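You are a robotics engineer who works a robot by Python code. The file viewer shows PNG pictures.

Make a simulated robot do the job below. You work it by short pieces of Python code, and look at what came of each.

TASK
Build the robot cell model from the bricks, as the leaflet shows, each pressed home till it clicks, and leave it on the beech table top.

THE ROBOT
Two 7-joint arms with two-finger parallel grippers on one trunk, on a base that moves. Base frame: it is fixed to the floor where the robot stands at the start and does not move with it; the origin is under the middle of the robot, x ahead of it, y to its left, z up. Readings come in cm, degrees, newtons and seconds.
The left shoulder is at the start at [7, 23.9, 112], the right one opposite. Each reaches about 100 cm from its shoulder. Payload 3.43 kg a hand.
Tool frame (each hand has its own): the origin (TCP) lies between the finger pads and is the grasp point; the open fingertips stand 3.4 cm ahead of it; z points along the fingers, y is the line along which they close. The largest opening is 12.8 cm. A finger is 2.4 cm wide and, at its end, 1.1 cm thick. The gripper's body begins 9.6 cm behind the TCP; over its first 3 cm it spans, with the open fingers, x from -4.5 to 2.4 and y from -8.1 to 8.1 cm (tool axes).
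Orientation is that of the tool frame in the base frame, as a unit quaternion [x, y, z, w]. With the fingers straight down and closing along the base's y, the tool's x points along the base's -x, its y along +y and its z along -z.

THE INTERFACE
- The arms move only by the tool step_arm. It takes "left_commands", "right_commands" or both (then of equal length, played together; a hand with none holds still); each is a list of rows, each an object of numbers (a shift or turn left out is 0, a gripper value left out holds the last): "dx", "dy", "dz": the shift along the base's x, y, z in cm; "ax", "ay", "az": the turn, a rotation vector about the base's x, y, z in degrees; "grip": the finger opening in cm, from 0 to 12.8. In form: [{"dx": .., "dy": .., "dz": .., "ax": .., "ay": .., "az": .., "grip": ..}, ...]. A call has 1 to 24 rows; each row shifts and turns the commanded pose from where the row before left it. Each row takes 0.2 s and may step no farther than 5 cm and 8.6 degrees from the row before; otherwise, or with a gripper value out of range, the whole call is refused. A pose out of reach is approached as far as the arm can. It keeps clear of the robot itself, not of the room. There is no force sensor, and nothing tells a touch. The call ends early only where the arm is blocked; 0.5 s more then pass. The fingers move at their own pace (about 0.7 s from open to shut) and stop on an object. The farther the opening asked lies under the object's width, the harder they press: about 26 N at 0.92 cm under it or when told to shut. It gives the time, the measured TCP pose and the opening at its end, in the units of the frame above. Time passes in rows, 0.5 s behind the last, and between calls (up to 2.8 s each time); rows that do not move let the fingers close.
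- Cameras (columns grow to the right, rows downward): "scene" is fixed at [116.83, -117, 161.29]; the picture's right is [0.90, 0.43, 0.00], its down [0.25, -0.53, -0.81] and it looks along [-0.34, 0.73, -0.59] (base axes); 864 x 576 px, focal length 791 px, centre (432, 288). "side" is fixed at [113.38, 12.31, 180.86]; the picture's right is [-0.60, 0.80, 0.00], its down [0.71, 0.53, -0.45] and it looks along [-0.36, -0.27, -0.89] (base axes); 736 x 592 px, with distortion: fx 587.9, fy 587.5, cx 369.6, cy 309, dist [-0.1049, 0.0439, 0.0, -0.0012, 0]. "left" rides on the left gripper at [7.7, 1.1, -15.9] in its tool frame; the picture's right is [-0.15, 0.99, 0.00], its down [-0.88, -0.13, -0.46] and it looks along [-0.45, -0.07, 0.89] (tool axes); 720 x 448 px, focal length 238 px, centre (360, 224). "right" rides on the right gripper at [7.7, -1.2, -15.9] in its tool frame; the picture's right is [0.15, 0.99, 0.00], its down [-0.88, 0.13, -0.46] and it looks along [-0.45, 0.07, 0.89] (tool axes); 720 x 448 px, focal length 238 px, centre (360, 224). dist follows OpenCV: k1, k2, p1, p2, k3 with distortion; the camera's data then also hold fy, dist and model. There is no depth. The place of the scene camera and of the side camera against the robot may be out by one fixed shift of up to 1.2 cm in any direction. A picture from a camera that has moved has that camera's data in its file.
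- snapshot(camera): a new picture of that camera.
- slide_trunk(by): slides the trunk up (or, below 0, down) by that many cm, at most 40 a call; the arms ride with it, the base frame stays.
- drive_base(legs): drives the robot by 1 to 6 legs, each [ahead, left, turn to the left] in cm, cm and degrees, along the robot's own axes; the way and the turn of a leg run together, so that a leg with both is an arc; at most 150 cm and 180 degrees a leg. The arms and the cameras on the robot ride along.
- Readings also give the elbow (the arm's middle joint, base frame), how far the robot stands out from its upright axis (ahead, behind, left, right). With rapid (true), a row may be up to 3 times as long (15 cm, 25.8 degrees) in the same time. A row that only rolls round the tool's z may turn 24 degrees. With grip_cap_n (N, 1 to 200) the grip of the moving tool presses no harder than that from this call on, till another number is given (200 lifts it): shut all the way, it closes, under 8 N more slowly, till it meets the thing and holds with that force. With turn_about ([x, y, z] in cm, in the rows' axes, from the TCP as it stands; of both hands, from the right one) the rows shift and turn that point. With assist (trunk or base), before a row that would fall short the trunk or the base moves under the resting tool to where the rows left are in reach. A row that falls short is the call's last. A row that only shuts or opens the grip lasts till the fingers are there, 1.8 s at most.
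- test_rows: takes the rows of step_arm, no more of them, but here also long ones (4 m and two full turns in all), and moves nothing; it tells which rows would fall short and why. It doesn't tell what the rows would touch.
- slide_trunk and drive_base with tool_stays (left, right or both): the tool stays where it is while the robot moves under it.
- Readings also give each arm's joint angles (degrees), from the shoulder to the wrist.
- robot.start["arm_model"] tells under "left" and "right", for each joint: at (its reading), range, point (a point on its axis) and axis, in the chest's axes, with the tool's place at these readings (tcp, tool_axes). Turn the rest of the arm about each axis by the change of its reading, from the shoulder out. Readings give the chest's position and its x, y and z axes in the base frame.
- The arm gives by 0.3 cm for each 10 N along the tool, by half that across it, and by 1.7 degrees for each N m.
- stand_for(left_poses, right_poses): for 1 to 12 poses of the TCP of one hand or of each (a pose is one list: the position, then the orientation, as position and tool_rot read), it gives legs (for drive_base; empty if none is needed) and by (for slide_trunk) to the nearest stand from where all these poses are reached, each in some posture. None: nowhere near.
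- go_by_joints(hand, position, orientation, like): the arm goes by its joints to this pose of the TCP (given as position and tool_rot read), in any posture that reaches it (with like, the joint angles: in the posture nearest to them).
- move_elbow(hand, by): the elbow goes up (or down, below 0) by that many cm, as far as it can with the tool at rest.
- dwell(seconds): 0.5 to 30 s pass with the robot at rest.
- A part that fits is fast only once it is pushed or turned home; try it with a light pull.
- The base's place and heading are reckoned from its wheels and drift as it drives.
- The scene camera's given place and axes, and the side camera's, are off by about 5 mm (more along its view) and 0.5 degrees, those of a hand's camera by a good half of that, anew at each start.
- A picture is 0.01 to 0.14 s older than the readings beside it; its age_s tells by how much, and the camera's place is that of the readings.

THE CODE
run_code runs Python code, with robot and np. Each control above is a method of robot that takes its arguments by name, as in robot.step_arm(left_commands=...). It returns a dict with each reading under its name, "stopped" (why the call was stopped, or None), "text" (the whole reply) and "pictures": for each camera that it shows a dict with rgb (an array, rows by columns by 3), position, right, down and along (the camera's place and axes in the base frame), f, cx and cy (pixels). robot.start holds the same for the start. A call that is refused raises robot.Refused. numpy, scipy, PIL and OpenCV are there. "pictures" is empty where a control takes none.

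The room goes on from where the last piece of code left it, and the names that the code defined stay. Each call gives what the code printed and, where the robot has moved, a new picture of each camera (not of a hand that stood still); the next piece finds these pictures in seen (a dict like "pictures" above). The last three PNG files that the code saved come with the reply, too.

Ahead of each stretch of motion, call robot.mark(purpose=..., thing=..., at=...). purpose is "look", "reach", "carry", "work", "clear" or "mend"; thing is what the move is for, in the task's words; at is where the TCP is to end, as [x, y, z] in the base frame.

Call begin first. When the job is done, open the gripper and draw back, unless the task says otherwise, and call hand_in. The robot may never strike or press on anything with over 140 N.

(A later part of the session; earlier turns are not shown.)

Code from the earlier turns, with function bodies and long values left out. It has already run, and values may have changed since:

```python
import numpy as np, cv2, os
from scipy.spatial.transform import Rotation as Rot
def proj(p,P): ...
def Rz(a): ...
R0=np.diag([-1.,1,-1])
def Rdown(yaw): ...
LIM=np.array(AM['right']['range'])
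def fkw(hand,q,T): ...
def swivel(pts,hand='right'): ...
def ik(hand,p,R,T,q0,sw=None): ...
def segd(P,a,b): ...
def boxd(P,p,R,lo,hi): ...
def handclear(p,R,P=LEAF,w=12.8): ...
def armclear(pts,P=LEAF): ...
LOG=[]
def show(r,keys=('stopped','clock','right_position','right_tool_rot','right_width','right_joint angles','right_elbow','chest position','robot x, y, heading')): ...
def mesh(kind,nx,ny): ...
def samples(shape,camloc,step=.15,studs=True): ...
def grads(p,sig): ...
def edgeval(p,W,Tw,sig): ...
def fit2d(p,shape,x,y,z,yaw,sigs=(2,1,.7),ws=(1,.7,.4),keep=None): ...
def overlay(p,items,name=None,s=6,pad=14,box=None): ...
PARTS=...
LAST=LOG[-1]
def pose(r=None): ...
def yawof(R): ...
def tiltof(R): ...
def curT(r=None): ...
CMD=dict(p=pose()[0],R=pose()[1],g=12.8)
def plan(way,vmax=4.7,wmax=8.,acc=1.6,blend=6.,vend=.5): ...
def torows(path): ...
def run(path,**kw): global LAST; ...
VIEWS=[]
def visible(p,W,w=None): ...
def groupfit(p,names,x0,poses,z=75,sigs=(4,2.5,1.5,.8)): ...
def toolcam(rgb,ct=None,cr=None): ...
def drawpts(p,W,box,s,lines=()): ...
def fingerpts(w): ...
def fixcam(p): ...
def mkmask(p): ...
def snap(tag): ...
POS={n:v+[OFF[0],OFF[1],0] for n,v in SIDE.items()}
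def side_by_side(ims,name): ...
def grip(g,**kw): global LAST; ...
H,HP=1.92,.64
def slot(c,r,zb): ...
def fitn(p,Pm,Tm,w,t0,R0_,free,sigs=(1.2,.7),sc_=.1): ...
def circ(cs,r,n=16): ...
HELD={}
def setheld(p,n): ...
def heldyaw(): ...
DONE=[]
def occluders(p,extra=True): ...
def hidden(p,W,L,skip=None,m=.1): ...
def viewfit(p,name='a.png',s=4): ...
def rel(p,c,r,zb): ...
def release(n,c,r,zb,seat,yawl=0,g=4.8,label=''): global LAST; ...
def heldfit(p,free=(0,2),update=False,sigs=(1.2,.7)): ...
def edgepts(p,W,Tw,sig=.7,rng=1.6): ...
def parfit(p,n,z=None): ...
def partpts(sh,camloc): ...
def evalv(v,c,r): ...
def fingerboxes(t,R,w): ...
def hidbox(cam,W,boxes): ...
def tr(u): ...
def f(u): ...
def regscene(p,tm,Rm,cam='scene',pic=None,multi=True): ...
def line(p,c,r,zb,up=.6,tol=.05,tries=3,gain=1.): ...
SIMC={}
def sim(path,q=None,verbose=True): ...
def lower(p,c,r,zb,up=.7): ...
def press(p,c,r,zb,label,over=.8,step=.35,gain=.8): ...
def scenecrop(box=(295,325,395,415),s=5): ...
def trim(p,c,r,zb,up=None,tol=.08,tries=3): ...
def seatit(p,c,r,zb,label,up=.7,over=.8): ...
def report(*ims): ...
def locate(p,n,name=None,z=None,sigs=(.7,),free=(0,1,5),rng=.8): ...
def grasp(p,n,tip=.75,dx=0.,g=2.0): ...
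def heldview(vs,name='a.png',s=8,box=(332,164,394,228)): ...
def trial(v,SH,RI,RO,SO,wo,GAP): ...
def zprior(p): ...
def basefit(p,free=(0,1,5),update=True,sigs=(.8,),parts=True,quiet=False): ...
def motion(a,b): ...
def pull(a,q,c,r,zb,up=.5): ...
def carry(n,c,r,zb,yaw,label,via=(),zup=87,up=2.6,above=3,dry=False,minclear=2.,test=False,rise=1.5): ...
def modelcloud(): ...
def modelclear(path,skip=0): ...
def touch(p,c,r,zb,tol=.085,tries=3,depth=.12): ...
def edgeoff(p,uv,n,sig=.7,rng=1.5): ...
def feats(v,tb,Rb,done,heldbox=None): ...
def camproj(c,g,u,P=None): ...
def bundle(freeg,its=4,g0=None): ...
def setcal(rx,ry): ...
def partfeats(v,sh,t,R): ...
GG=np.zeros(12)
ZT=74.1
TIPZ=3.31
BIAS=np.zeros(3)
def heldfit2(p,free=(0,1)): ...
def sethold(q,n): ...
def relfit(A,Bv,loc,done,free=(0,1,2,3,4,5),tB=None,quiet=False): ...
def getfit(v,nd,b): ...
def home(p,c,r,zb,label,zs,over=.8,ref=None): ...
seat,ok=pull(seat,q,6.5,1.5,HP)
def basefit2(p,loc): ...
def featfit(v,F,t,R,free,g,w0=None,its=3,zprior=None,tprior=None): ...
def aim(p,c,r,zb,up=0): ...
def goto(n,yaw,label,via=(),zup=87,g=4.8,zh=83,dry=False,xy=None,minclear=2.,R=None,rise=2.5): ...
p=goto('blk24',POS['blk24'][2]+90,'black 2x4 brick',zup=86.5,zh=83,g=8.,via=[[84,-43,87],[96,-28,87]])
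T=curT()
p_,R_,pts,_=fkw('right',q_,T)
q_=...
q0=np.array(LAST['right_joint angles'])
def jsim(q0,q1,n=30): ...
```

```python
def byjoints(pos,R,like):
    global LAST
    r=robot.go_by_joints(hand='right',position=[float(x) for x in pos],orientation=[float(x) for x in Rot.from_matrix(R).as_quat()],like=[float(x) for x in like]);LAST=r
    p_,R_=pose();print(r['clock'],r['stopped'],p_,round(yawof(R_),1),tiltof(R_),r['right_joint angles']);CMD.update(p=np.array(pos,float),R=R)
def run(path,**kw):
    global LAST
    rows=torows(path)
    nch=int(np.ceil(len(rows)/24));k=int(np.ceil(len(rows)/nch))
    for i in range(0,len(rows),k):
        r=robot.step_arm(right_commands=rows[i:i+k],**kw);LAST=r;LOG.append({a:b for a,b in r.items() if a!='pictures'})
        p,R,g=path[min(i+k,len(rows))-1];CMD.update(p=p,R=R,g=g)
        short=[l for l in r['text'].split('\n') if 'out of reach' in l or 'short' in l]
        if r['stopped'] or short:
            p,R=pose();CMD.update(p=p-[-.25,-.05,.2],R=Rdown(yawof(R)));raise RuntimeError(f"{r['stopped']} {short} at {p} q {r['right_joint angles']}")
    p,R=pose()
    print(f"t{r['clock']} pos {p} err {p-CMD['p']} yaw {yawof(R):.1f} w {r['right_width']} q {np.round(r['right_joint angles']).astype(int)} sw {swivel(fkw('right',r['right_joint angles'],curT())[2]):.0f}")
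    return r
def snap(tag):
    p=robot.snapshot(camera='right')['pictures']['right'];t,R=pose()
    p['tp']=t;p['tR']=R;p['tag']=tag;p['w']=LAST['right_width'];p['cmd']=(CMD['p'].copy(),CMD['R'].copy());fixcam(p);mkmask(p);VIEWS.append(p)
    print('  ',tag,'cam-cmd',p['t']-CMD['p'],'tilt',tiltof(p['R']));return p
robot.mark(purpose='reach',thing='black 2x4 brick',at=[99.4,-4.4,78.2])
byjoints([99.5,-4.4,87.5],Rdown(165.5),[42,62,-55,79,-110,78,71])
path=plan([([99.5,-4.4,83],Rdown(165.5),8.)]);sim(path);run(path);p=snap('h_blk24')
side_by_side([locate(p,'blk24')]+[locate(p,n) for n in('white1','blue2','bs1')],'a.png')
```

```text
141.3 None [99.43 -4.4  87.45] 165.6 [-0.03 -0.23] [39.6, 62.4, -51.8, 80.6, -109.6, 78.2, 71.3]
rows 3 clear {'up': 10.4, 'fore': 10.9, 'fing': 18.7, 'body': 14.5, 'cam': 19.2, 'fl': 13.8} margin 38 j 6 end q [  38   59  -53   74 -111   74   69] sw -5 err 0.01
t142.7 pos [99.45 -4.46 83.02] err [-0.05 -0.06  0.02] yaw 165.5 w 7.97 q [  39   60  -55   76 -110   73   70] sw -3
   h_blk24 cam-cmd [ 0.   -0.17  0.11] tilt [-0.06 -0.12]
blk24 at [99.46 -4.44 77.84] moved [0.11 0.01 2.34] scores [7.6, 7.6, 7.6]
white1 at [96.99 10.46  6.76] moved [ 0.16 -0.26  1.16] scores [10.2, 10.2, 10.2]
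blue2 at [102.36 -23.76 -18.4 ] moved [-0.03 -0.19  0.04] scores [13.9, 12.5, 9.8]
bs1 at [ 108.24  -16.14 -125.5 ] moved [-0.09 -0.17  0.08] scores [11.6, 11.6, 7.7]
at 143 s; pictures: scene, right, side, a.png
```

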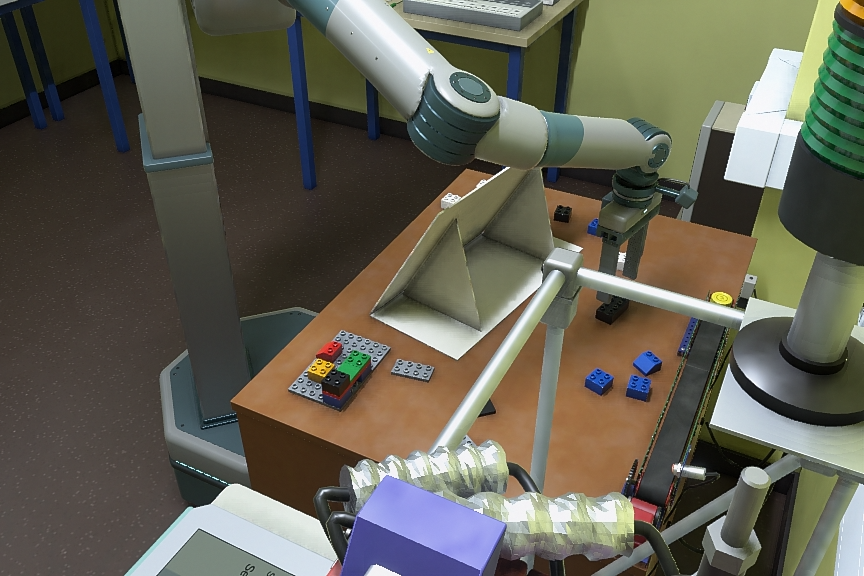

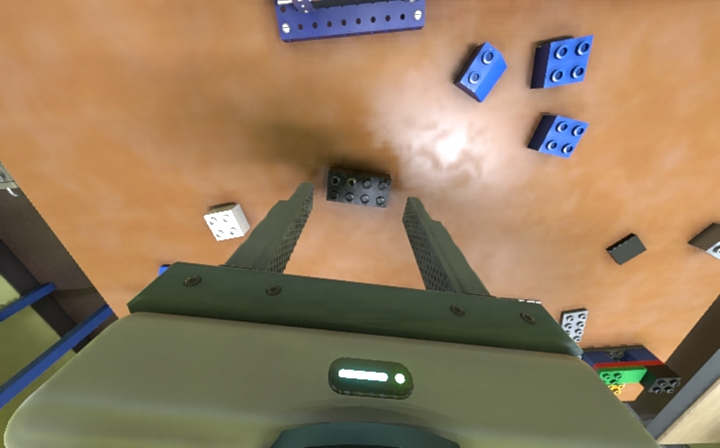

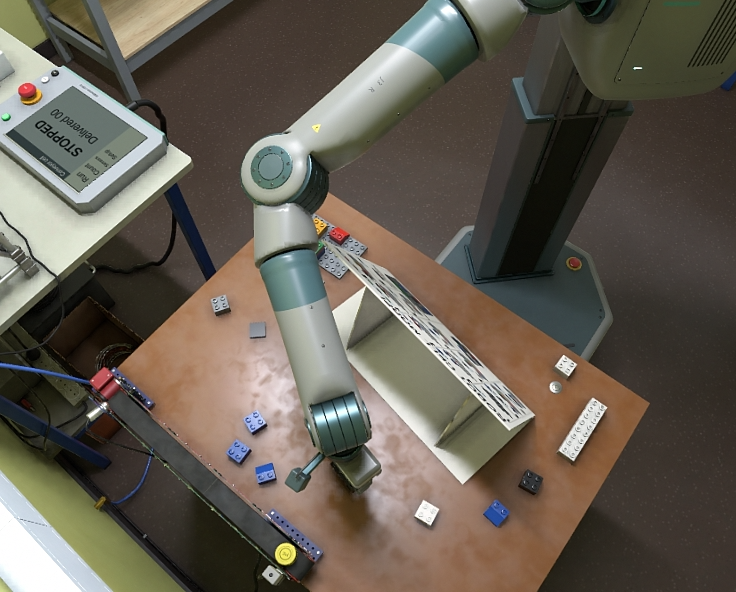

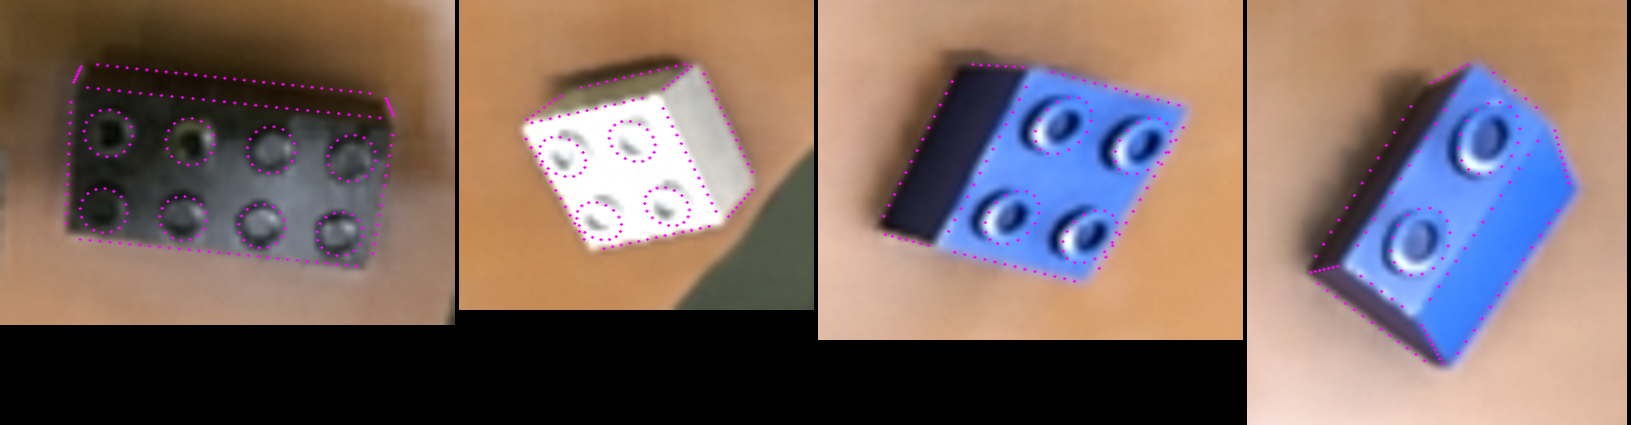

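```python
PERR=np.array([-.02,-.08,.14])
def zerr(p): return .5*(p['t'][2]-p['cmd'][0][2])+.3*(p['tp'][2]+.12-p['cmd'][0][2])+.2*PERR[2]
def zprior(p): return ZT+p['t'][2]-(p['cmd'][0][2]+zerr(p))
def learn(p):
    global PERR
    PERR=.7*PERR+.3*(.6*(p['t']-p['cmd'][0])+.4*(p['tp']+[.1,0,.12]-p['cmd'][0]))
def sethold(q,n):
    zt=zprior(q);im=locate(q,n,z=zt,rng=.7);t=np.r_[POS[n][:2],zt];R=Rz(POS[n][2]);t,R,s=featfit(q,partfeats(q,PARTS[n][0],t,R),t,R,(0,1,5),GG,its=4)
    a=np.degrees(np.arctan2(R[1,0],R[0,0]))-yawof(q['R']);e=(a+45)%90-45;a-=e*.6
    HELD.clear();HELD.update(n=n,t=q['R'].T@(t-q['t']),R=R0@Rz(a));HELD['t'][1]*=.3
    print('held',HELD['t'],'yaw in hand',round(heldyaw(),2),'seen',round(e,2));return im
def grasp(p,n,tip=.85,dx=0.,g=2.0):
    v=POS[n];y0=yawof(p['R']);dy=(v[2]-y0+45)%90-45;Rc=Rdown(yawof(p['cmd'][1])+dy)
    a=p['cmd'][0]+np.r_[v[:2],0]+Rc@[dx,0,0]-p['t'];a[2]=ZT+tip+TIPZ-zerr(p);learn(p)
    path=plan([(np.r_[a[:2],a[2]+2.5],Rc,None),(a,None,None)],vmax=2.5);sim(path,verbose=False);assert min(SIMC.values())>1.2,SIMC
    run(path+[(a,Rc,CMD['g']),(a,Rc,g)])
    q=snap('held_'+n);return q,sethold(q,n)
def pull(a,q,c,r,zb,up=.5):
    z=.6*(q['tp'][2]+.12)+.4*q['t'][2]-PERR[2]+.05;a=np.r_[a[:2],z]
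    run([(a+[0,0,-.1],CMD['R'],CMD['g']),(a+[0,0,up],CMD['R'],CMD['g'])]);q2=snap('pull');aim(q2,c,r,zb);viewfit(q2)
    s,sh,cc=motion(q,q2);rise=.5*(q2['tp'][2]-q['tp'][2]+q2['t'][2]-q['t'][2])
    ok=abs(s-1)<.007 and rise>.28 and cc>.6;print('hand rose',round(rise,2),'model scale',s,'shift',sh,cc,'HOLDS' if ok else 'NOT SURE');return a-[0,0,.08],ok
_sim=sim
def sim(path,q=None,verbose=True):
    T=curT();q=np.array(q if q is not None else LAST['right_joint angles'],float);worst={};M=np.full(7,99.);E=0
    for p,R,g in path:
        q,e=ik('right',p,R,T,q);pts=fkw('right',q,T)[2];E=max(E,e)
        for k,v in {**armclear(pts),**handclear(p,R,w=max(g,3.2 if not HELD else LAST['right_width']))}.items(): worst[k]=round(float(min(worst.get(k,99),v)),1)
        M=np.minimum(M,np.minimum(q-LIM[:,0],LIM[:,1]-q))
    SIMC.clear();SIMC.update(worst)
    if M.min()<-4 or E>.2: SIMC['joints']=-1
    if verbose: print('rows',len(path),'clear',worst,'margin',round(M.min()),'j',M.argmin()+1,'end q',np.round(q).astype(int),'sw',round(swivel(pts)),'err',round(E,2))
    return q
def modelclear(path,skip=0):
    P=modelcloud();d=99;pp=[(CMD['p'],CMD['R'],CMD['g'])]+path
    for (p0,Ra,g0),(p1_,Rb,g) in list(zip(pp,pp[1:]))[skip:]:
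      for f_ in(.5,1):
        q_=p0+(p1_-p0)*f_+PERR;w=LAST['right_width'] if HELD else g
        d=min(d,boxd(P,q_,Rb,[-1.2,-w/2-1.1,-9],[1.2,w/2+1.1,3.4]))
        if HELD:
            V=mesh(*PARTS[HELD['n']][0])[0];d=min(d,boxd(P,q_+Rb@HELD['t'],Rb@HELD['R'],V.min(0),V.max(0)))
    return round(float(d),1)
def carry(n,c,r,zb,yaw,label,via=(),zup=87,up=2.6,above=3,dry=False,minclear=2.,test=False,rise=1.5,side=(0,0)):
    Rd=Rdown(POS['base'][2]-90+yaw-((heldyaw()+45)%90-45));t=slot(c,r,zb)-Rd@HELD['t'];hov=t+[0,0,up]-PERR
    way=[(CMD['p']+[0,0,rise],CMD['R'],None),(np.r_[CMD['p'][:2],zup],None,None)]+[(w[:3],Rdown(w[3]) if len(w)>3 else None,None) for w in via]+[(hov+[*side,above],None,None),(hov+[0,0,1.5],Rd,None),(hov,None,None)]
    path=plan(way,wmax=8.4);sim(path);cl=modelclear(path);print('clear of model',cl)
    if test: print(robot.test_rows(right_commands=torows(path[::-2][::-1]))['text'])
    if dry: return path
    assert min(SIMC.values())>minclear and cl>.7,SIMC
    robot.mark(purpose='carry',thing=label,at=[float(x) for x in t])
    run(path);p=snap('hov_'+n);learn(p);t2=heldfit2(p)
    if abs(t2[0]-HELD['t'][0])<.13: HELD['t'][0]+=.6*(t2[0]-HELD['t'][0])
    aim(p,c,r,zb);viewfit(p);return p
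q,im=grasp(p,'blk24',tip=.8,g=5.2)
assert 6.0<LAST['right_width']<6.45
carry('blk24',.5,1.5,HP,-90,'black 2x4 brick',via=[[95,-30,87],[80,-42,87,-130],[65,-38,86.5,-95]],zup=86,above=4,dry=True);
side_by_side([im],'a.png')
```

```text
t145.4 pos [99.3  -4.18 78.06] err [-0.16  0.09 -0.02] yaw 168.2 w 6.3 q [  37   56  -56   69 -111   69   65] sw -3
   held_blk24 cam-cmd [ 0.05 -0.08  0.12] tilt [0.28 0.08]
blk24 at [99.33 -4.31 76.4 ] moved [-0.13  0.13 -1.44] scores [8.4, 8.4, 8.4]
held [-0.18  0.    4.1 ] yaw in hand -90.57 seen -1.42
rows 21 clear {'up': 9.0, 'fore': 9.1, 'fing': 5.6, 'body': 3.2, 'cam': 4.2, 'fl': 6.0} margin -4 j 5 end q [  28   94 -111  129 -168   36   33] sw 79 err 0.01
clear of model 1.7
at 145 s; pictures: scene, right, side, a.png
```

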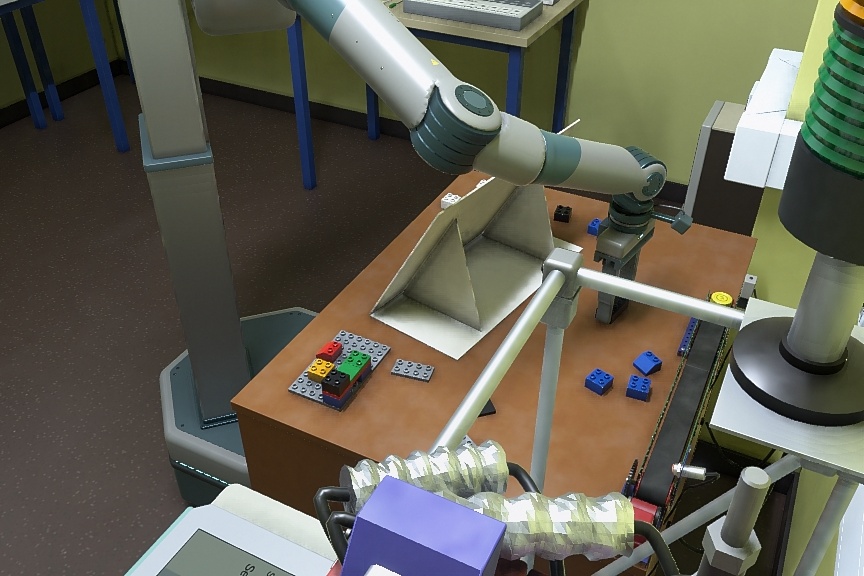

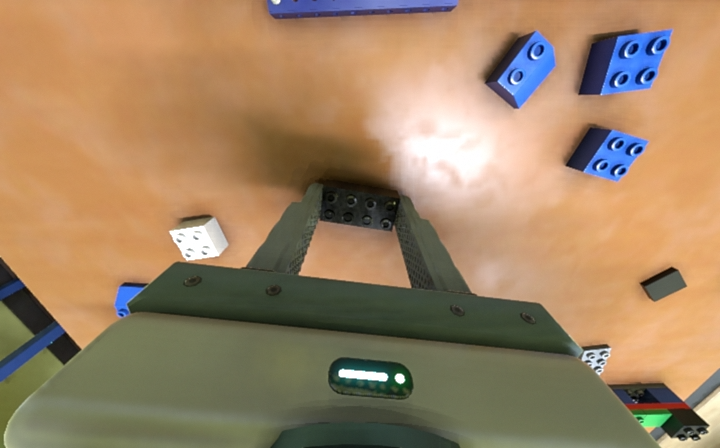

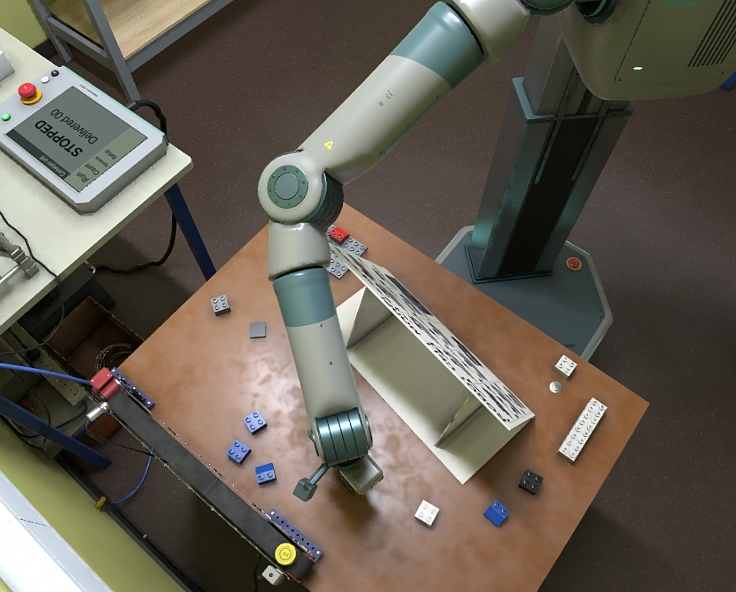

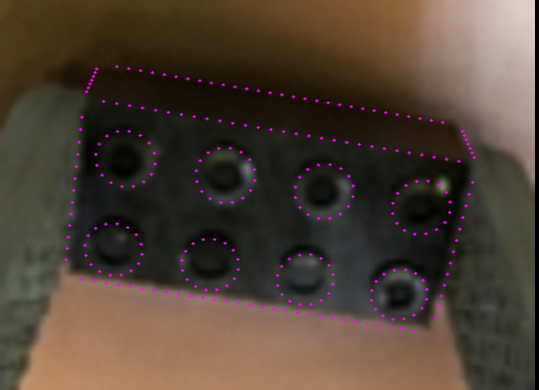

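```python
_s=sim
def sim(path,q=None,verbose=True):
    T=curT();q=np.array(q if q is not None else LAST['right_joint angles'],float);worst={};M=np.full(7,99.);E=0
    for p,R,g in path:
        q,e=ik('right',p,R,T,q);pts=fkw('right',q,T)[2];E=max(E,e)
        for k,v in {**armclear(pts),**handclear(p,R,w=max(g,3.2 if not HELD else LAST['right_width']))}.items(): worst[k]=round(float(min(worst.get(k,99),v)),1)
        M=np.minimum(M,np.minimum(q-LIM[:,0],LIM[:,1]-q))
    SIMC.clear();SIMC.update(worst)
    if M.min()<-6 or E>.2:
        txt=robot.test_rows(right_commands=torows(path[::-2][::-1]) if len(path)>24 else torows(path))['text']
        if 'every row is in reach' not in txt: SIMC['joints']=-1;print(txt)
    if verbose: print('rows',len(path),'clear',worst,'margin',round(M.min()),'j',M.argmin()+1,'end q',np.round(q).astype(int),'sw',round(swivel(pts)),'err',round(E,2))
    return q
p=carry('blk24',.5,1.5,HP,-90,'black 2x4 brick',via=[[95,-30,87],[80,-42,87,-130],[65,-38,86.5,-95]],zup=86,above=4)
heldfit2(p,(0,1,5));report(scenecrop((300,310,400,400)))
```

```text
rows 21 clear {'up': 9.0, 'fore': 9.1, 'fing': 5.6, 'body': 3.2, 'cam': 4.2, 'fl': 6.0} margin -4 j 5 end q [  28   94 -111  129 -168   36   33] sw 79 err 0.01
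clear of model 1.7
t150.9 pos [ 62.38 -31.52  81.35] err [ 0.15 -0.08  0.04] yaw -89.8 w 6.3 q [  51   96 -132  130 -165   37   28] sw 76
   hov_blk24 cam-cmd [ 0.23 -0.05  0.13] tilt [-0.07 -0.05]
   in hand [-0.17  0.    4.1 ] moved [0. 0. 0.] 0.5
   model [ 63.95 -38.09  74.08] 89.26 lean [ 0.06 -0.07] rms 0.46 | part against seat [0.04 0.01 2.61] yaw off 0.24
   in hand [-0.19  0.    4.1 ] moved [-0.01  0.   -0.  ] 0.46 turn -0.69
at 151 s; pictures: scene, right, side, a.png
```

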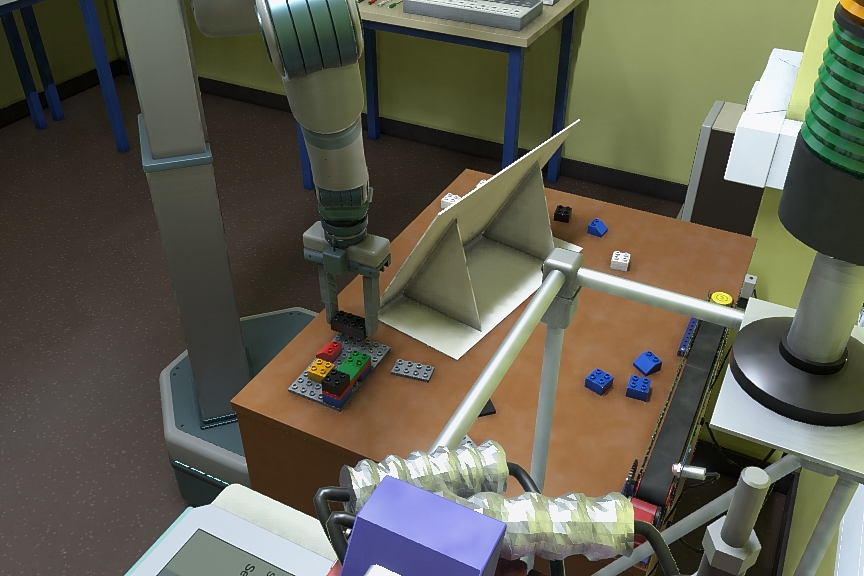

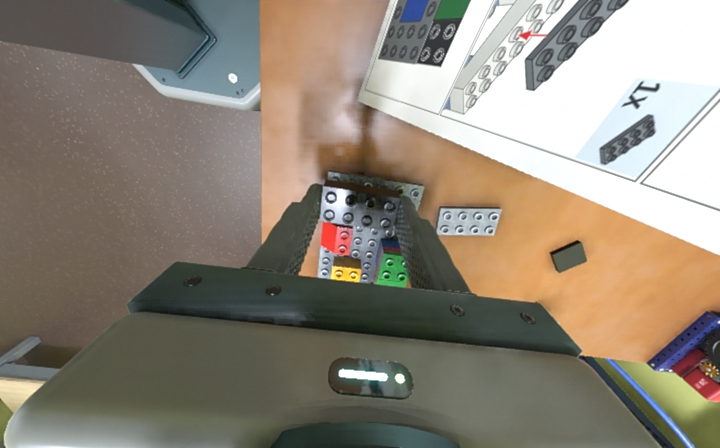

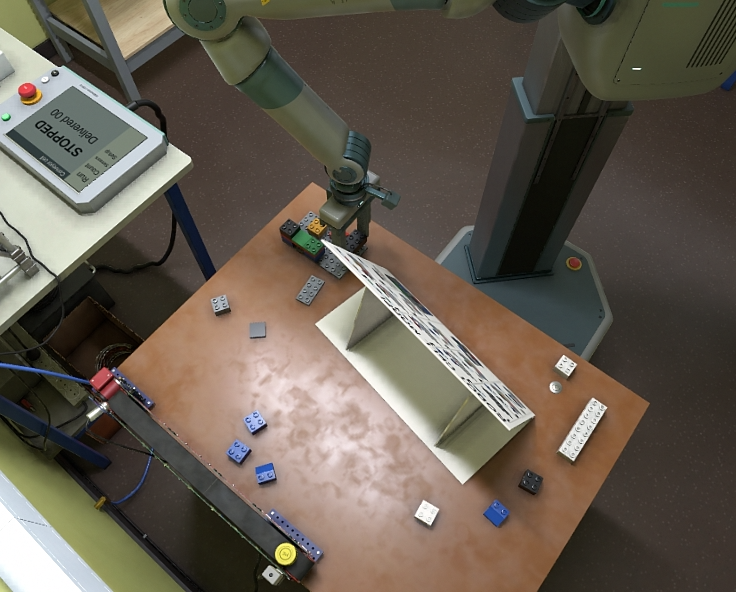

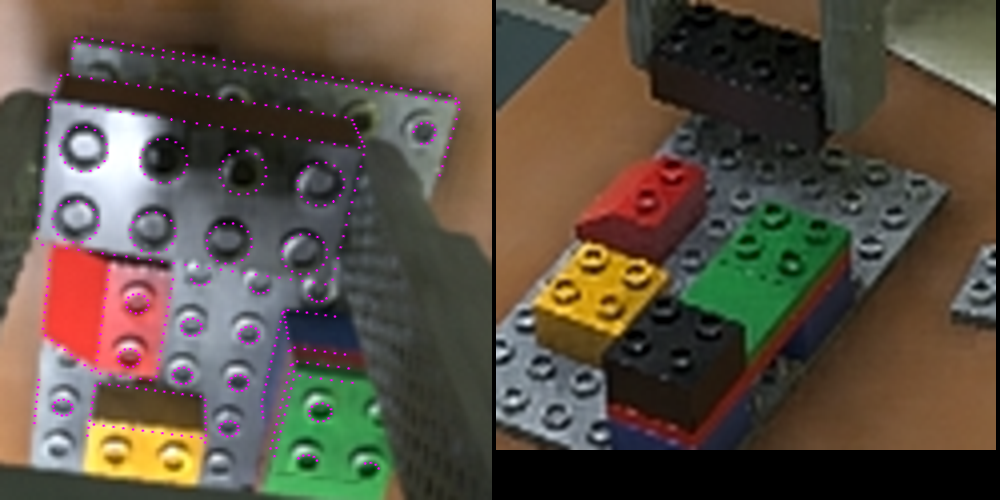

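```python
def LOC(c,r,zb): return np.array([(4.5-c)*1.6,(2.5-r)*1.6,zb])
def touch(p,c,r,zb,tol=.09,tries=3,depth=.2):
    ref=p;a,R=aim(p,c,r,zb);zs=a[2];g=CMD['g'];z0=CMD['p'][2]
    xy=CMD['p'][:2]+.7*(a[:2]-CMD['p'][:2]);path=[(np.r_[xy,z],R,g) for z in np.linspace(z0-.12,zs+depth,3)]
    for i in range(tries):
        run(path);p=snap('touch');aim(p,c,r,zb);t,Rm,sB=relfit(ref,p,LOC(c,r,zb),DONE)
        d=p['R']@(HELD['t']-sB)-BIAS;p['dt']=d;print('   in contact, off by',d)
        if np.hypot(*d[:2])<tol or i==tries-1: break
        xy=CMD['p'][:2]-.85*d[:2]
        path=[(np.r_[CMD['p'][:2],zs+.62],R,g),(np.r_[xy,zs+.66],R,g),(np.r_[xy,zs+.55],R,g),(np.r_[xy,zs+.38],R,g),(np.r_[xy,zs+depth],R,g)]
    viewfit(p);return p,zs,ref
def seatit(p,c,r,zb,label,up=.7,over=.8):
    p=lower(p,c,r,zb,up=up);p=trim(p,c,r,zb,tol=.1);p,zs,ref=touch(p,c,r,zb);ok=False;seat=None;q=p
    if np.hypot(*p['dt'][:2])<.09:
        seat,q=home(p,c,r,zb,label,zs,over=over,ref=ref)
        if q['gap']<.2 and q['slip']<.08: seat,ok=pull(seat,q,c,r,zb)
    return seat,ok,q
HELD['R']=R0@Rz(-91.15);p.pop('d')
seat,ok,q=seatit(p,.5,1.5,HP,'black 2x4 brick')
report(scenecrop((300,310,400,400)))
```

```text
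model [ 63.95 -38.09  74.08] 89.26 lean [ 0.06 -0.07] rms 0.46 | part against seat [0.04 0.01 2.61] yaw off -0.35
Traceback (most recent call last):
  File "code72", line 20, in <module>
    seat,ok,q=seatit(p,.5,1.5,HP,'black 2x4 brick')
              ~~~~~~^^^^^^^^^^^^^^^^^^^^^^^^^^^^^^^
  File "code72", line 14, in seatit
    p=lower(p,c,r,zb,up=up);p=trim(p,c,r,zb,tol=.1);p,zs,ref=touch(p,c,r,zb);ok=False;seat=None;q=p
  File "code40", line 4, in lower
    run([(np.r_[a[:2],z0+(a[2]-z0)*f],R,g) for f in(.45,.8,1)]);q=snap('low');aim(q,c,r,zb);viewfit(q);return q
    ~~~^^^^^^^^^^^^^^^^^^^^^^^^^^^^^^^^^^^^^^^^^^^^^^^^^^^^^^^^
  File "code69", line 15, in run
    p,R=pose();CMD.update(p=p-[-.25,-.05,.2],R=Rdown(yawof(R)));raise RuntimeError(f"{r['stopped']} {short} at {p} q {r['right_joint angles']}")
                                                                ^^^^^^^^^^^^^^^^^^^^^^^^^^^^^^^^^^^^^^^^^^^^^^^^^^^^^^^^^^^^^^^^^^^^^^^^^^^^^^^^
RuntimeError: None ['right hand out of reach, approached as far as the arm can: row 2 (row 2: joint 3, 5 at its end (1 is at the shoulder); short by 0.5 cm and 0.0 degrees)'] at [ 62.4  -31.47  80.28] q [61.8, 94.2, -143.1, 127.7, -164.6, 36.6, 27.8]
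at 152 s; pictures: scene, right, side
```

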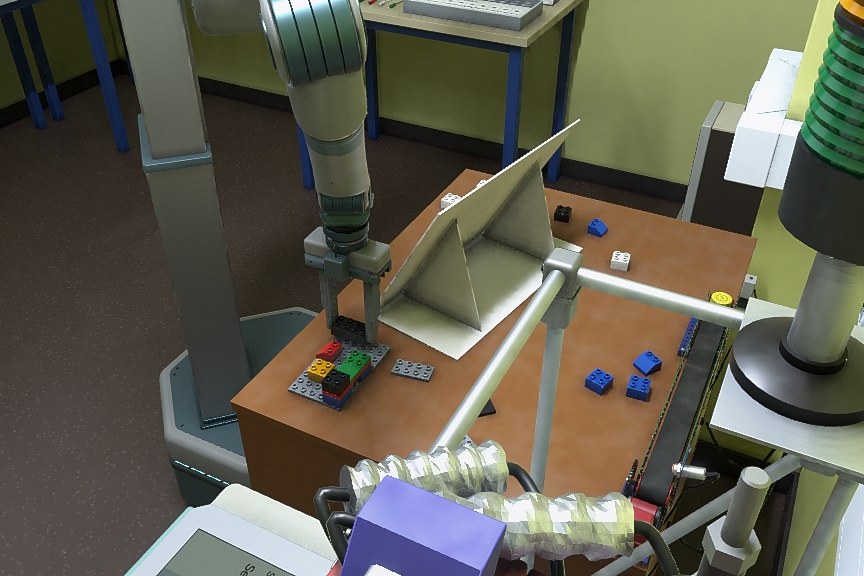

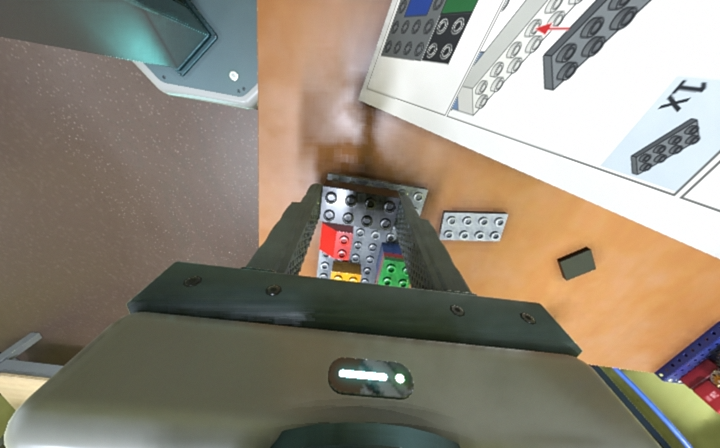

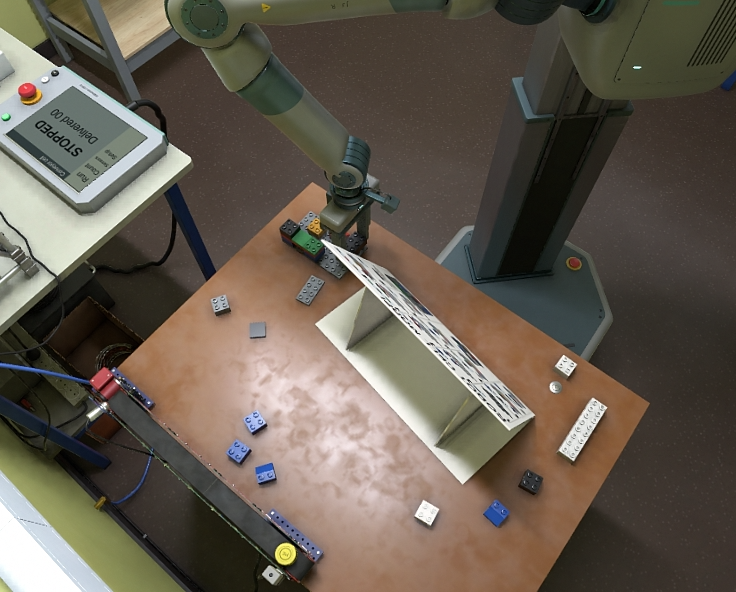

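```python
T=curT();qn=np.array(LAST['right_joint angles']);p_,R_,pts,_=fkw('right',qn,T);print(swivel(pts),LAST['chest position'],LAST['right_elbow'])
for dz in(0,-2.6):
  for sgn in(1,-1):
    q_=ik('right',p_+[0,0,dz],R_,T,qn)[0];s0=swivel(fkw('right',q_,T)[2]);o=''
    for k in range(1,17):
        q_,e=ik('right',p_+[0,0,dz],R_,T,q_,s0+sgn*k*2.5)
        if k in(1,2,4,8,12,16): o+=f" {s0+sgn*k*2.5:.0f}:{np.round(q_[:6]).astype(int)} ez{fkw('right',q_,T)[2][3][2]:.0f}"
    print(dz,o)
```

```text
76.41693007393592 [20.46, -2.53, 134.62] [70.2, -47.28, 132.93]
0  79:[  38   93 -121  128 -167   36] ez133 81:[  -4   92  -80  128 -170   36] ez133 86:[ -57   95  -31  128 -175   35] ez133 96:[ -78  102  -16  128 -187   35] ez133 106:[ -85  110  -15  128 -197   37] ez133 116:[ -91  118  -16  128 -206   41] ez131
0  74:[  74   96 -153  128 -162   37] ez133 71:[  80   98 -159  128 -160   38] ez132 66:[  88  101 -163  128 -155   40] ez132 56:[  96  109 -165  128 -149   44] ez130 46:[ 102  117 -164  128 -144   50] ez128 36:[ 107  124 -162  128 -140   56] ez125
-2.6  85:[  79   87 -166  124 -174   35] ez131 88:[  84   85 -172  124 -177   35] ez131 93:[  86   81 -178  124 -183   35] ez131 103:[  86   73 -184  124 -193   36] ez130 113:[  83   65 -188  124 -202   39] ez129 123:[  81   58 -192  124 -209   43] ez128
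-2.6  80:[ -24   89  -60  124 -169   35] ez131 78:[ -64   87  -19  124 -167   36] ez131 73:[ -74   84   -5  124 -162   37] ez130 63:[ -75   76    2  124 -154   41] ez129 53:[ -73   68    7  124 -148   46] ez127 43:[ -71   60   11  124 -144   51] ez125
at 152 s; pictures: none, as the robot has not moved
```

```python
def marg(q): m=np.minimum(q-LIM[:,0],LIM[:,1]-q)[:6];return m.min(),m.argmin()+1
def best(P,q0,sws,T=T,yaw=-90):
    q_=np.array(q0,float);out=[]
    for sw in sws:
        q_,e=ik('right',np.array(P,float),Rdown(yaw),T,q_,sw)
        if e<.1: out.append((round(marg(q_)[0]),marg(q_)[1],sw,np.round(q_[:6]).astype(int)))
    return max(out,key=lambda x:x[0]) if out else None
for xy in((62.2,-31.6),(62.2,-41.3)):
  for z in(74,77.5,80,82,84,86,88,90,92):
    b1=best([*xy,z],[90,125,-150,125,-140,50,0],range(30,86,4));b2=best([*xy,z],[-50,35,40,120,-124,80,0],range(-50,21,6))
    print(xy,z,'high',b1,' low',b2)
```

```text
(62.2, -31.6) 74 high (-24, np.int64(3), 30, array([ 119,  131, -171,  118, -143,   56]))  low (18, np.int64(1), -14, array([ -48,   18,   31,  118, -145,   81]))
(62.2, -31.6) 77.5 high (-18, np.int64(3), 30, array([ 114,  130, -165,  124, -141,   58]))  low (19, np.int64(1), -20, array([ -47,   15,   37,  124, -144,   88]))
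(62.2, -31.6) 80 high (-3, np.int64(5), 78, array([  58,   93, -141,  127, -167,   36]))  low (17, np.int64(4), -32, array([ -41,    9,   44,  127, -146,   98]))
(62.2, -31.6) 82 high (2, np.int64(5), 74, array([  58,   97, -137,  130, -162,   37]))  low (14, np.int64(4), -32, array([ -42,   10,   46,  130, -145,  101]))
(62.2, -31.6) 84 high (6, np.int64(5), 70, array([  58,  101, -135,  132, -158,   39]))  low (12, np.int64(4), -32, array([ -43,   11,   47,  132, -143,  103]))
(62.2, -31.6) 86 high (9, np.int64(3), 62, array([  67,  107, -138,  135, -150,   42]))  low (9, np.int64(4), -32, array([ -43,   12,   49,  135, -140,  106]))
(62.2, -31.6) 88 high (7, np.int64(3), 50, array([  78,  115, -140,  137, -140,   49]))  low (7, np.int64(4), -32, array([ -43,   14,   51,  137, -138,  108]))
(62.2, -31.6) 90 high (5, np.int64(4), 30, array([  93,  128, -140,  139, -131,   63]))  low (5, np.int64(4), -26, array([ -48,   18,   50,  139, -133,  106]))
(62.2, -31.6) 92 high (2, np.int64(4), 30, array([  90,  129, -135,  142, -128,   64]))  low (2, np.int64(6), -32, array([ -44,   17,   55,  142, -132,  113]))
(62.2, -41.3) 74 high (-10, np.int64(3), 30, array([ 111,  139, -157,  110, -132,   51]))  low (21, np.int64(5), -26, array([ -43,    9,   51,  110, -143,   86]))
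(62.2, -41.3) 77.5 high (-5, np.int64(3), 30, array([ 106,  139, -152,  115, -130,   53]))  low (22, np.int64(1), -26, array([ -44,   10,   54,  115, -141,   90]))
(62.2, -41.3) 80 high (-2, np.int64(3), 30, array([ 103,  139, -149,  118, -129,   54]))  low (20, np.int64(1), -26, array([ -46,   10,   55,  118, -139,   93]))
(62.2, -41.3) 82 high (3, np.int64(3), 78, array([  62,  107, -144,  121, -157,   24]))  low (19, np.int64(1), -26, array([ -47,   11,   57,  121, -137,   95]))
(62.2, -41.3) 84 high (8, np.int64(5), 78, array([  55,  109, -137,  123, -156,   24]))  low (17, np.int64(6), -26, array([ -48,   12,   58,  123, -135,   98]))
(62.2, -41.3) 86 high (13, np.int64(3), 74, array([  55,  113, -134,  125, -149,   25]))  low (15, np.int64(6), -26, array([ -48,   12,   60,  125, -133,  100]))
(62.2, -41.3) 88 high (17, np.int64(4), 74, array([  49,  115, -128,  127, -147,   25]))  low (13, np.int64(6), -26, array([ -49,   13,   62,  127, -131,  102]))
(62.2, -41.3) 90 high (15, np.int64(4), 54, array([  69,  127, -132,  129, -126,   38]))  low (11, np.int64(6), -26, array([ -50,   14,   64,  129, -128,  104]))
(62.2, -41.3) 92 high (13, np.int64(4), 42, array([  76,  134, -129,  131, -120,   48]))  low (10, np.int64(1), -20, array([ -56,   18,   63,  131, -124,  101]))
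at 152 s; pictures: none, as the robot has not moved
```

```python
robot.mark(purpose='carry',thing='black 2x4 brick',at=[62.3,-31.5,78.8])
r=robot.slide_trunk(by=-5,tool_stays='right');LAST=r;show(r)
CMD.update(p=pose()[0].copy(),R=Rdown(yawof(pose()[1])));PERR=np.array([.1,0,.12])
p=snap('low');learn(p);aim(p,.5,1.5,HP);heldfit2(p,(0,1,5))
print(robot.test_rows(right_commands=[dict(dz=-1.),dict(dz=-1.),dict(dz=-1.)])['text'])
```

```text
{'stopped': None, 'clock': 153.1, 'right_position': [62.39, -31.47, 80.33], 'right_tool_rot': [0.704, 0.711, -0.005, -0.002], 'right_width': 6.3, 'right_joint angles': [61.7, 104.1, -135.2, 134.2, -152.6, 40.5, 11.7], 'right_elbow': [65.01, -51.03, 131.5], 'chest position': [20.39, -2.56, 129.74], 'robot x, y, heading': [20.06, -2.86, 44.4]}
   low cam-cmd [ 0.03 -0.08  0.15] tilt [0.41 0.18]
   model [ 63.94 -38.09  74.11] 89.47 lean [ 0.06 -0.04] rms 0.43 | part against seat [-0.01 -0.06  1.62] yaw off -0.05
   in hand [-0.21  0.01  4.1 ] moved [-0.03  0.01  0.  ] 0.41 turn -0.2
every row is in reach
at 153 s; pictures: scene, left, side
```

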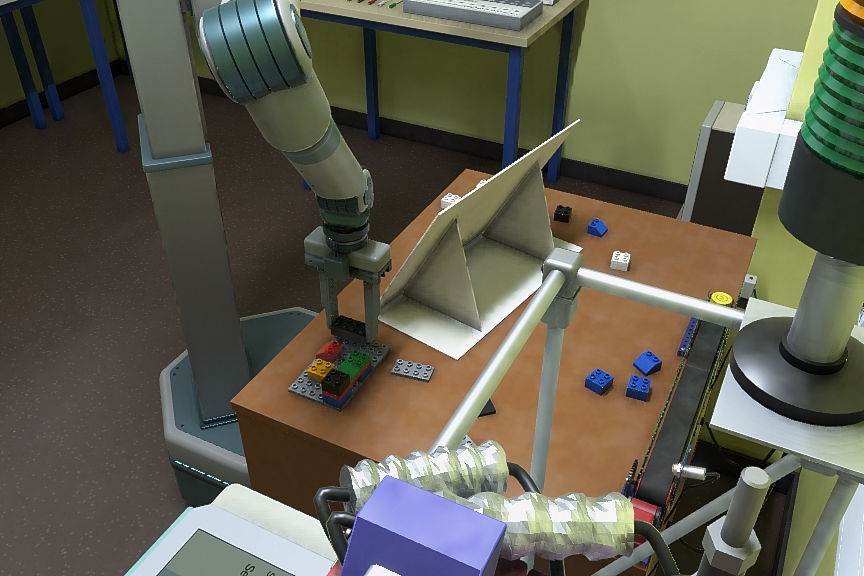

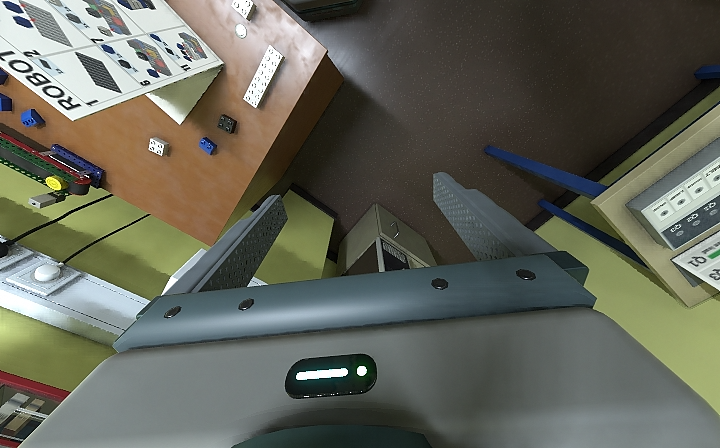

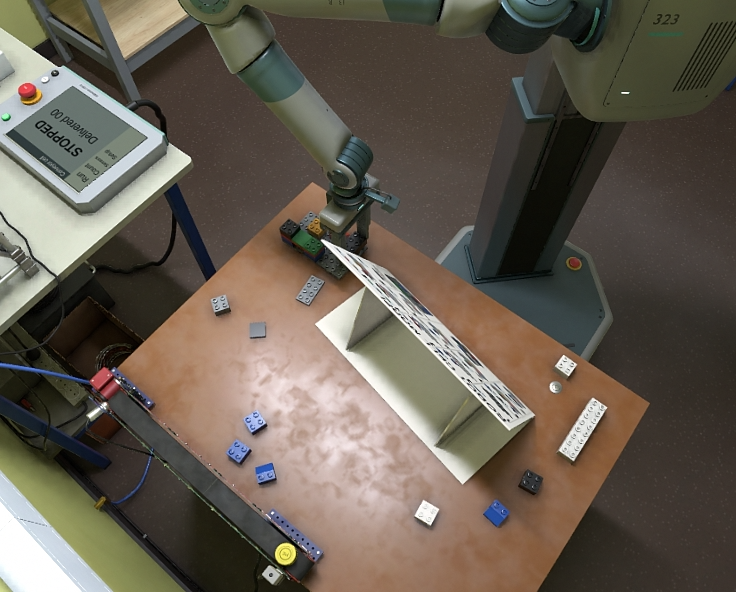

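```python
tl=.5*(tiltof(p['R'])+tiltof(p['tR']));print(tl)
CMD['R']=Rot.from_rotvec(np.radians([-tl[1],tl[0],0])*.8).as_matrix()@CMD['R'];print(tiltof(CMD['R']));p['cmd']=(CMD['p'].copy(),CMD['R'].copy())
HELD['t'][0]=-.19
seat,ok,q=seatit(p,.5,1.5,HP,'black 2x4 brick')
report(scenecrop((300,310,400,400)))
```

```text
[0.49 0.21]
[0.39 0.17]
t154.1 pos [ 62.38 -31.4   79.45] err [0.01 0.01 0.04] yaw -89.4 w 6.3 q [  63  103 -138  133 -156   40   15] sw 68
   low cam-cmd [-0.02 -0.15  0.16] tilt [ 0.12 -0.14]
   model [ 63.91 -38.19  74.1 ] 89.34 lean [ 0.06 -0.01] rms 0.41 | part against seat [-0.04  0.03  0.72] yaw off -0.01
t155.3 pos [ 62.22 -31.43  79.13] err [-0.17  0.    0.24] yaw -89.4 w 6.3 q [  61  101 -137  133 -157   39   17] sw 69
   touch cam-cmd [-0.11  0.    0.35] tilt [ 0.17 -0.03]
   model [ 63.87 -38.17  74.06] 89.87 lean [-0.19  0.54] rms 0.46 | part against seat [-0.01  0.14  0.5 ] yaw off -0.49
   low touch model lean [-0.66  2.24] z 0.26 seat in tool [-0.22  0.04  4.83] -> [-0.19  0.02  4.5 ] rms 0.16
   in contact, off by [-0.01 -0.    0.4 ]
t156.4 pos [ 62.32 -31.34  78.73] err [-0.07  0.09  0.84] yaw -89.6 w 6.29 q [  58  100 -136  132 -159   39   20] sw 71
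   press cam-cmd [-0.    0.06  0.86] tilt [0.07 0.35]
   model [ 63.96 -38.01  73.95] 89.42 lean [-0.41 -0.06] rms 0.51 | part against seat [-0.03  0.01  0.06] yaw off -0.27
   low press model lean [-0.91  2.46] z 0.18 seat in tool [-0.22  0.04  4.83] -> [-0.21  0.02  4.13] rms 0.2
   in hand [-0.2  0.   4.1] moved [-0.01 -0.    0.  ] 0.46
   gap 0.03 slip sign 0.01
t157.4 pos [ 62.38 -31.37  79.3 ] err [-0.01  0.06  0.07] yaw -89.4 w 6.23 q [  58  101 -134  132 -158   38   18] sw 70
   pull cam-cmd [ 0.14 -0.03  0.15] tilt [ 0.18 -0.14]
   model [ 64.14 -38.1   74.8 ] 90.1 lean [-0.27  0.76] rms 0.40 | part against seat [-0.    0.05 -0.06] yaw off -0.72
hand rose 0.61 model scale 1.0004 shift [-0.01  0.05] 0.97 HOLDS
at 157 s; pictures: scene, right, side, a.png
```

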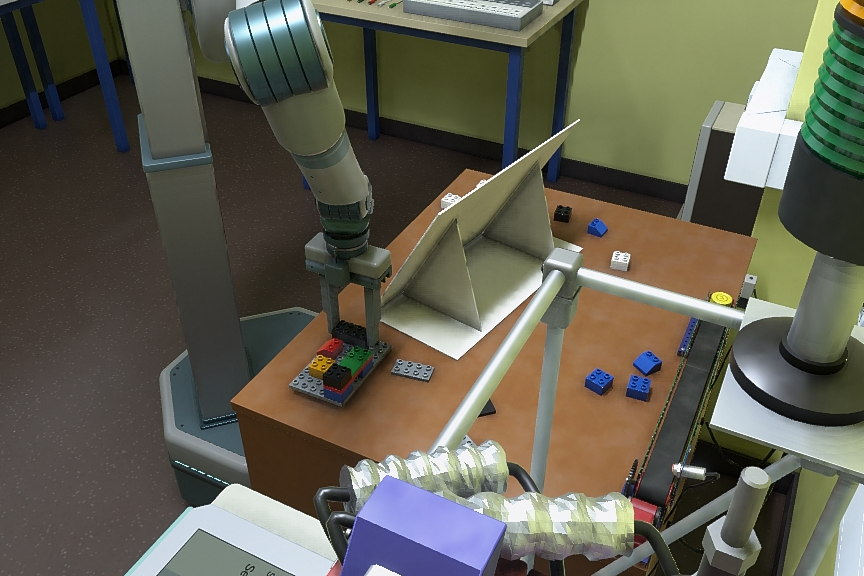

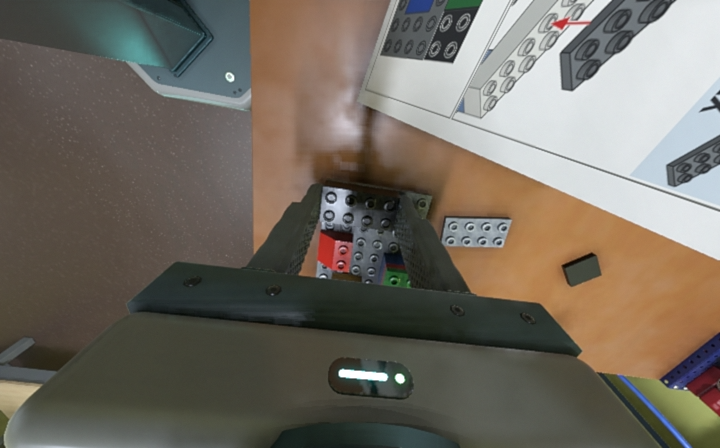

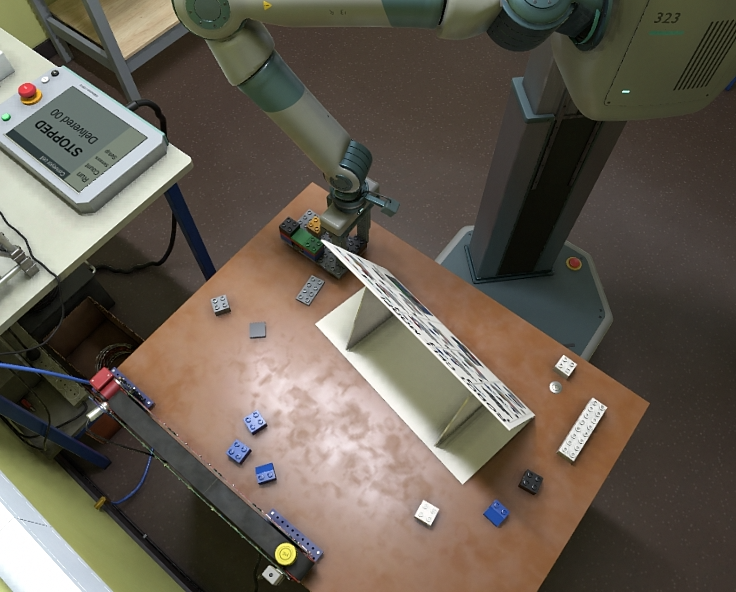

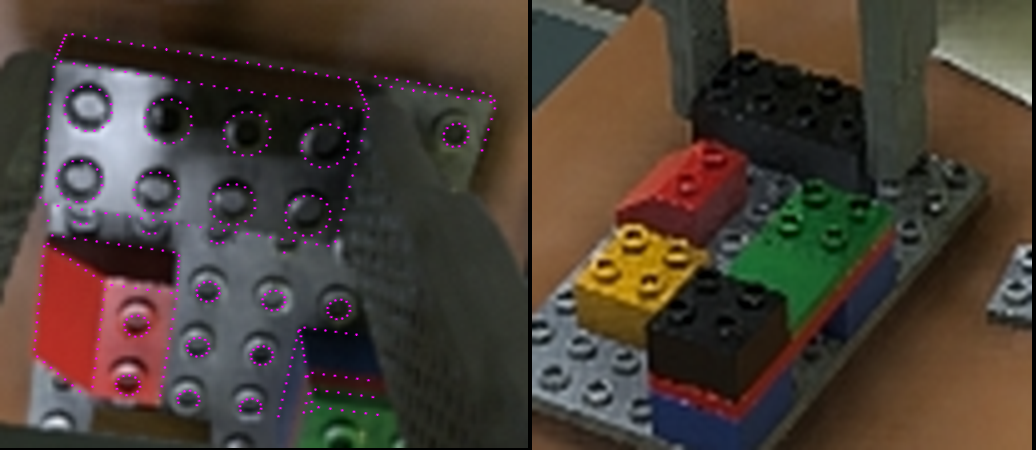

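```python
def ikc(p,R,T,q0,iters=40):
    q=np.array(q0,float)
    for it in range(iters):
        pp,RR,pts,axs=fkw('right',q,T);e=np.r_[p-pp,30*Rot.from_matrix(R@RR.T).as_rotvec()]
        if np.abs(e).max()<.01: break
        J=np.vstack([np.cross(axs,pp-pts).T,30*axs.T]);free=np.ones(7,bool)
        for _ in range(4):
            Jf=J*free;d=np.degrees(Jf.T@np.linalg.solve(Jf@Jf.T+.3*np.eye(6),e));d*=min(1,15/np.abs(d).max()+1e-9)
            bad=((q<=LIM[:,0]+.01)&(d<0))|((q>=LIM[:,1]-.01)&(d>0))
            if not bad.any(): break
            free&=~bad
        q=np.clip(q+d,LIM[:,0],LIM[:,1])
    return q,np.abs(e).max()
def sim(path,q=None,verbose=True,T=None,trace=False):
    T=T or curT();q=np.array(q if q is not None else LAST['right_joint angles'],float);worst={};M=np.full(7,99.);E=0;pl=fkw('right',q,T)[:2]
    for p,R,g in path:
        rv=Rot.from_matrix(R@pl[1].T).as_rotvec()
        for f_ in(.33,.67,1): q,e=ikc(pl[0]+(p-pl[0])*f_,Rot.from_rotvec(rv*f_).as_matrix()@pl[1],T,q)
        pl=(p,R);pts=fkw('right',q,T)[2];E=max(E,e);cl={**armclear(pts),**handclear(p,R,w=max(g,3.2 if not HELD else LAST['right_width']))}
        for k,v in cl.items(): worst[k]=round(float(min(worst.get(k,99),v)),1)
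        M=np.minimum(M,np.minimum(q-LIM[:,0],LIM[:,1]-q))
        if trace: print('    ',p,round(yawof(R)),np.round(q).astype(int),pts[3],round(e,1),round(min(cl.values()),1))
    SIMC.clear();SIMC.update(worst)
    if E>.15: SIMC['joints']=-1
    if verbose: print('rows',len(path),'clear',worst,'margin',round(M.min()),'j',M.argmin()+1,'end q',np.round(q).astype(int),'sw',round(swivel(pts)),'err',round(E,2))
    return q
lfp=seen.get('left') or None
T=curT()
for sw in(-10,10,25,40):
    q_,e=ik('right',np.array([81.7,22.6,78.3]),Rdown(-85),T,[80,25,-110,70,-90,60,0],sw);pts=fkw('right',q_,T)[2];print(sw,np.round(q_),pts[3],armclear(pts))
for yaw in(5,-85,-175): print(yaw,{k:round(float(v),1) for k,v in handclear(np.array([81.7,22.6,78.3]),Rdown(yaw),w=4.8).items()})
sv=dict(CMD);CMD.update(g=8.)
for way in ([([62.3,-31.4,83],CMD['R'],None),([60.5,-20,83],None,None),([62,10,84],None,None),([68,25,85],None,None),([81.7,24,86],Rdown(-85),4.8),([81.7,22.6,83],None,None)],
            [([62.3,-31.4,84],CMD['R'],None),([68,-40,90],None,None),([80,-40,106],None,None),([84,22,107],Rdown(-85),4.8),([81.7,22.6,83],None,None)],
            [([62.3,-31.4,84],CMD['R'],None),([68,-40,86],None,None),([84,-42,87],None,None),([96,-25,88],None,None),([96,18,90],None,None),([84,26,88],Rdown(-85),4.8),([81.7,22.6,83],None,None)]):
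    sim(plan(way,wmax=8.4))
CMD.update(sv)
```

```text
-10 [  55.   36.  -77.   83. -117.   79.   -4.] [ 79.28 -10.16 109.93] {'up': np.float64(2.979054885527008), 'fore': np.float64(-0.5489471056350252)}
10 [  70.   36. -102.   83. -105.   65.    1.] [ 81.88  -7.71 116.89] {'up': np.float64(10.14397739568177), 'fore': np.float64(0.29611043994175024)}
25 [  80.   33. -120.   83.  -96.   54.    4.] [ 82.54  -4.67 121.89] {'up': np.float64(15.07383801884506), 'fore': np.float64(1.1841630744011988)}
40 [  88.   28. -136.   83.  -86.   43.    4.] [ 82.02  -0.81 126.3 ] {'up': np.float64(19.339914552808107), 'fore': np.float64(2.042330650931633)}
5 {'fing': 4.2, 'body': 0.0, 'cam': 2.4, 'fl': 1.5}
-85 {'fing': 4.7, 'body': 1.2, 'cam': 6.3, 'fl': 1.5}
-175 {'fing': 4.2, 'body': 0.0, 'cam': 5.1, 'fl': 1.5}
rows 19 clear {'up': 19.1, 'fore': 4.9, 'fing': 0.0, 'body': 0.7, 'cam': 6.2, 'fl': 2.0} margin 0 j 3 end q [  89   32 -128   88  -89   51    5] sw 32 err 0.57
rows 28 clear {'up': 31.0, 'fore': 9.3, 'fing': 1.9, 'body': 1.9, 'cam': 6.2, 'fl': 2.0} margin 0 j 1 end q [-66 147  23 107 -82  27   7] sw 54 err 8.64
rows 27 clear {'up': 3.2, 'fore': 2.5, 'fing': 4.5, 'body': 0.5, 'cam': 4.9, 'fl': 2.0} margin 8 j 4 end q [  54   37  -70   88 -117   87   -4] sw -16 err 0.01
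at 157 s; pictures: none, as the robot has not moved
```

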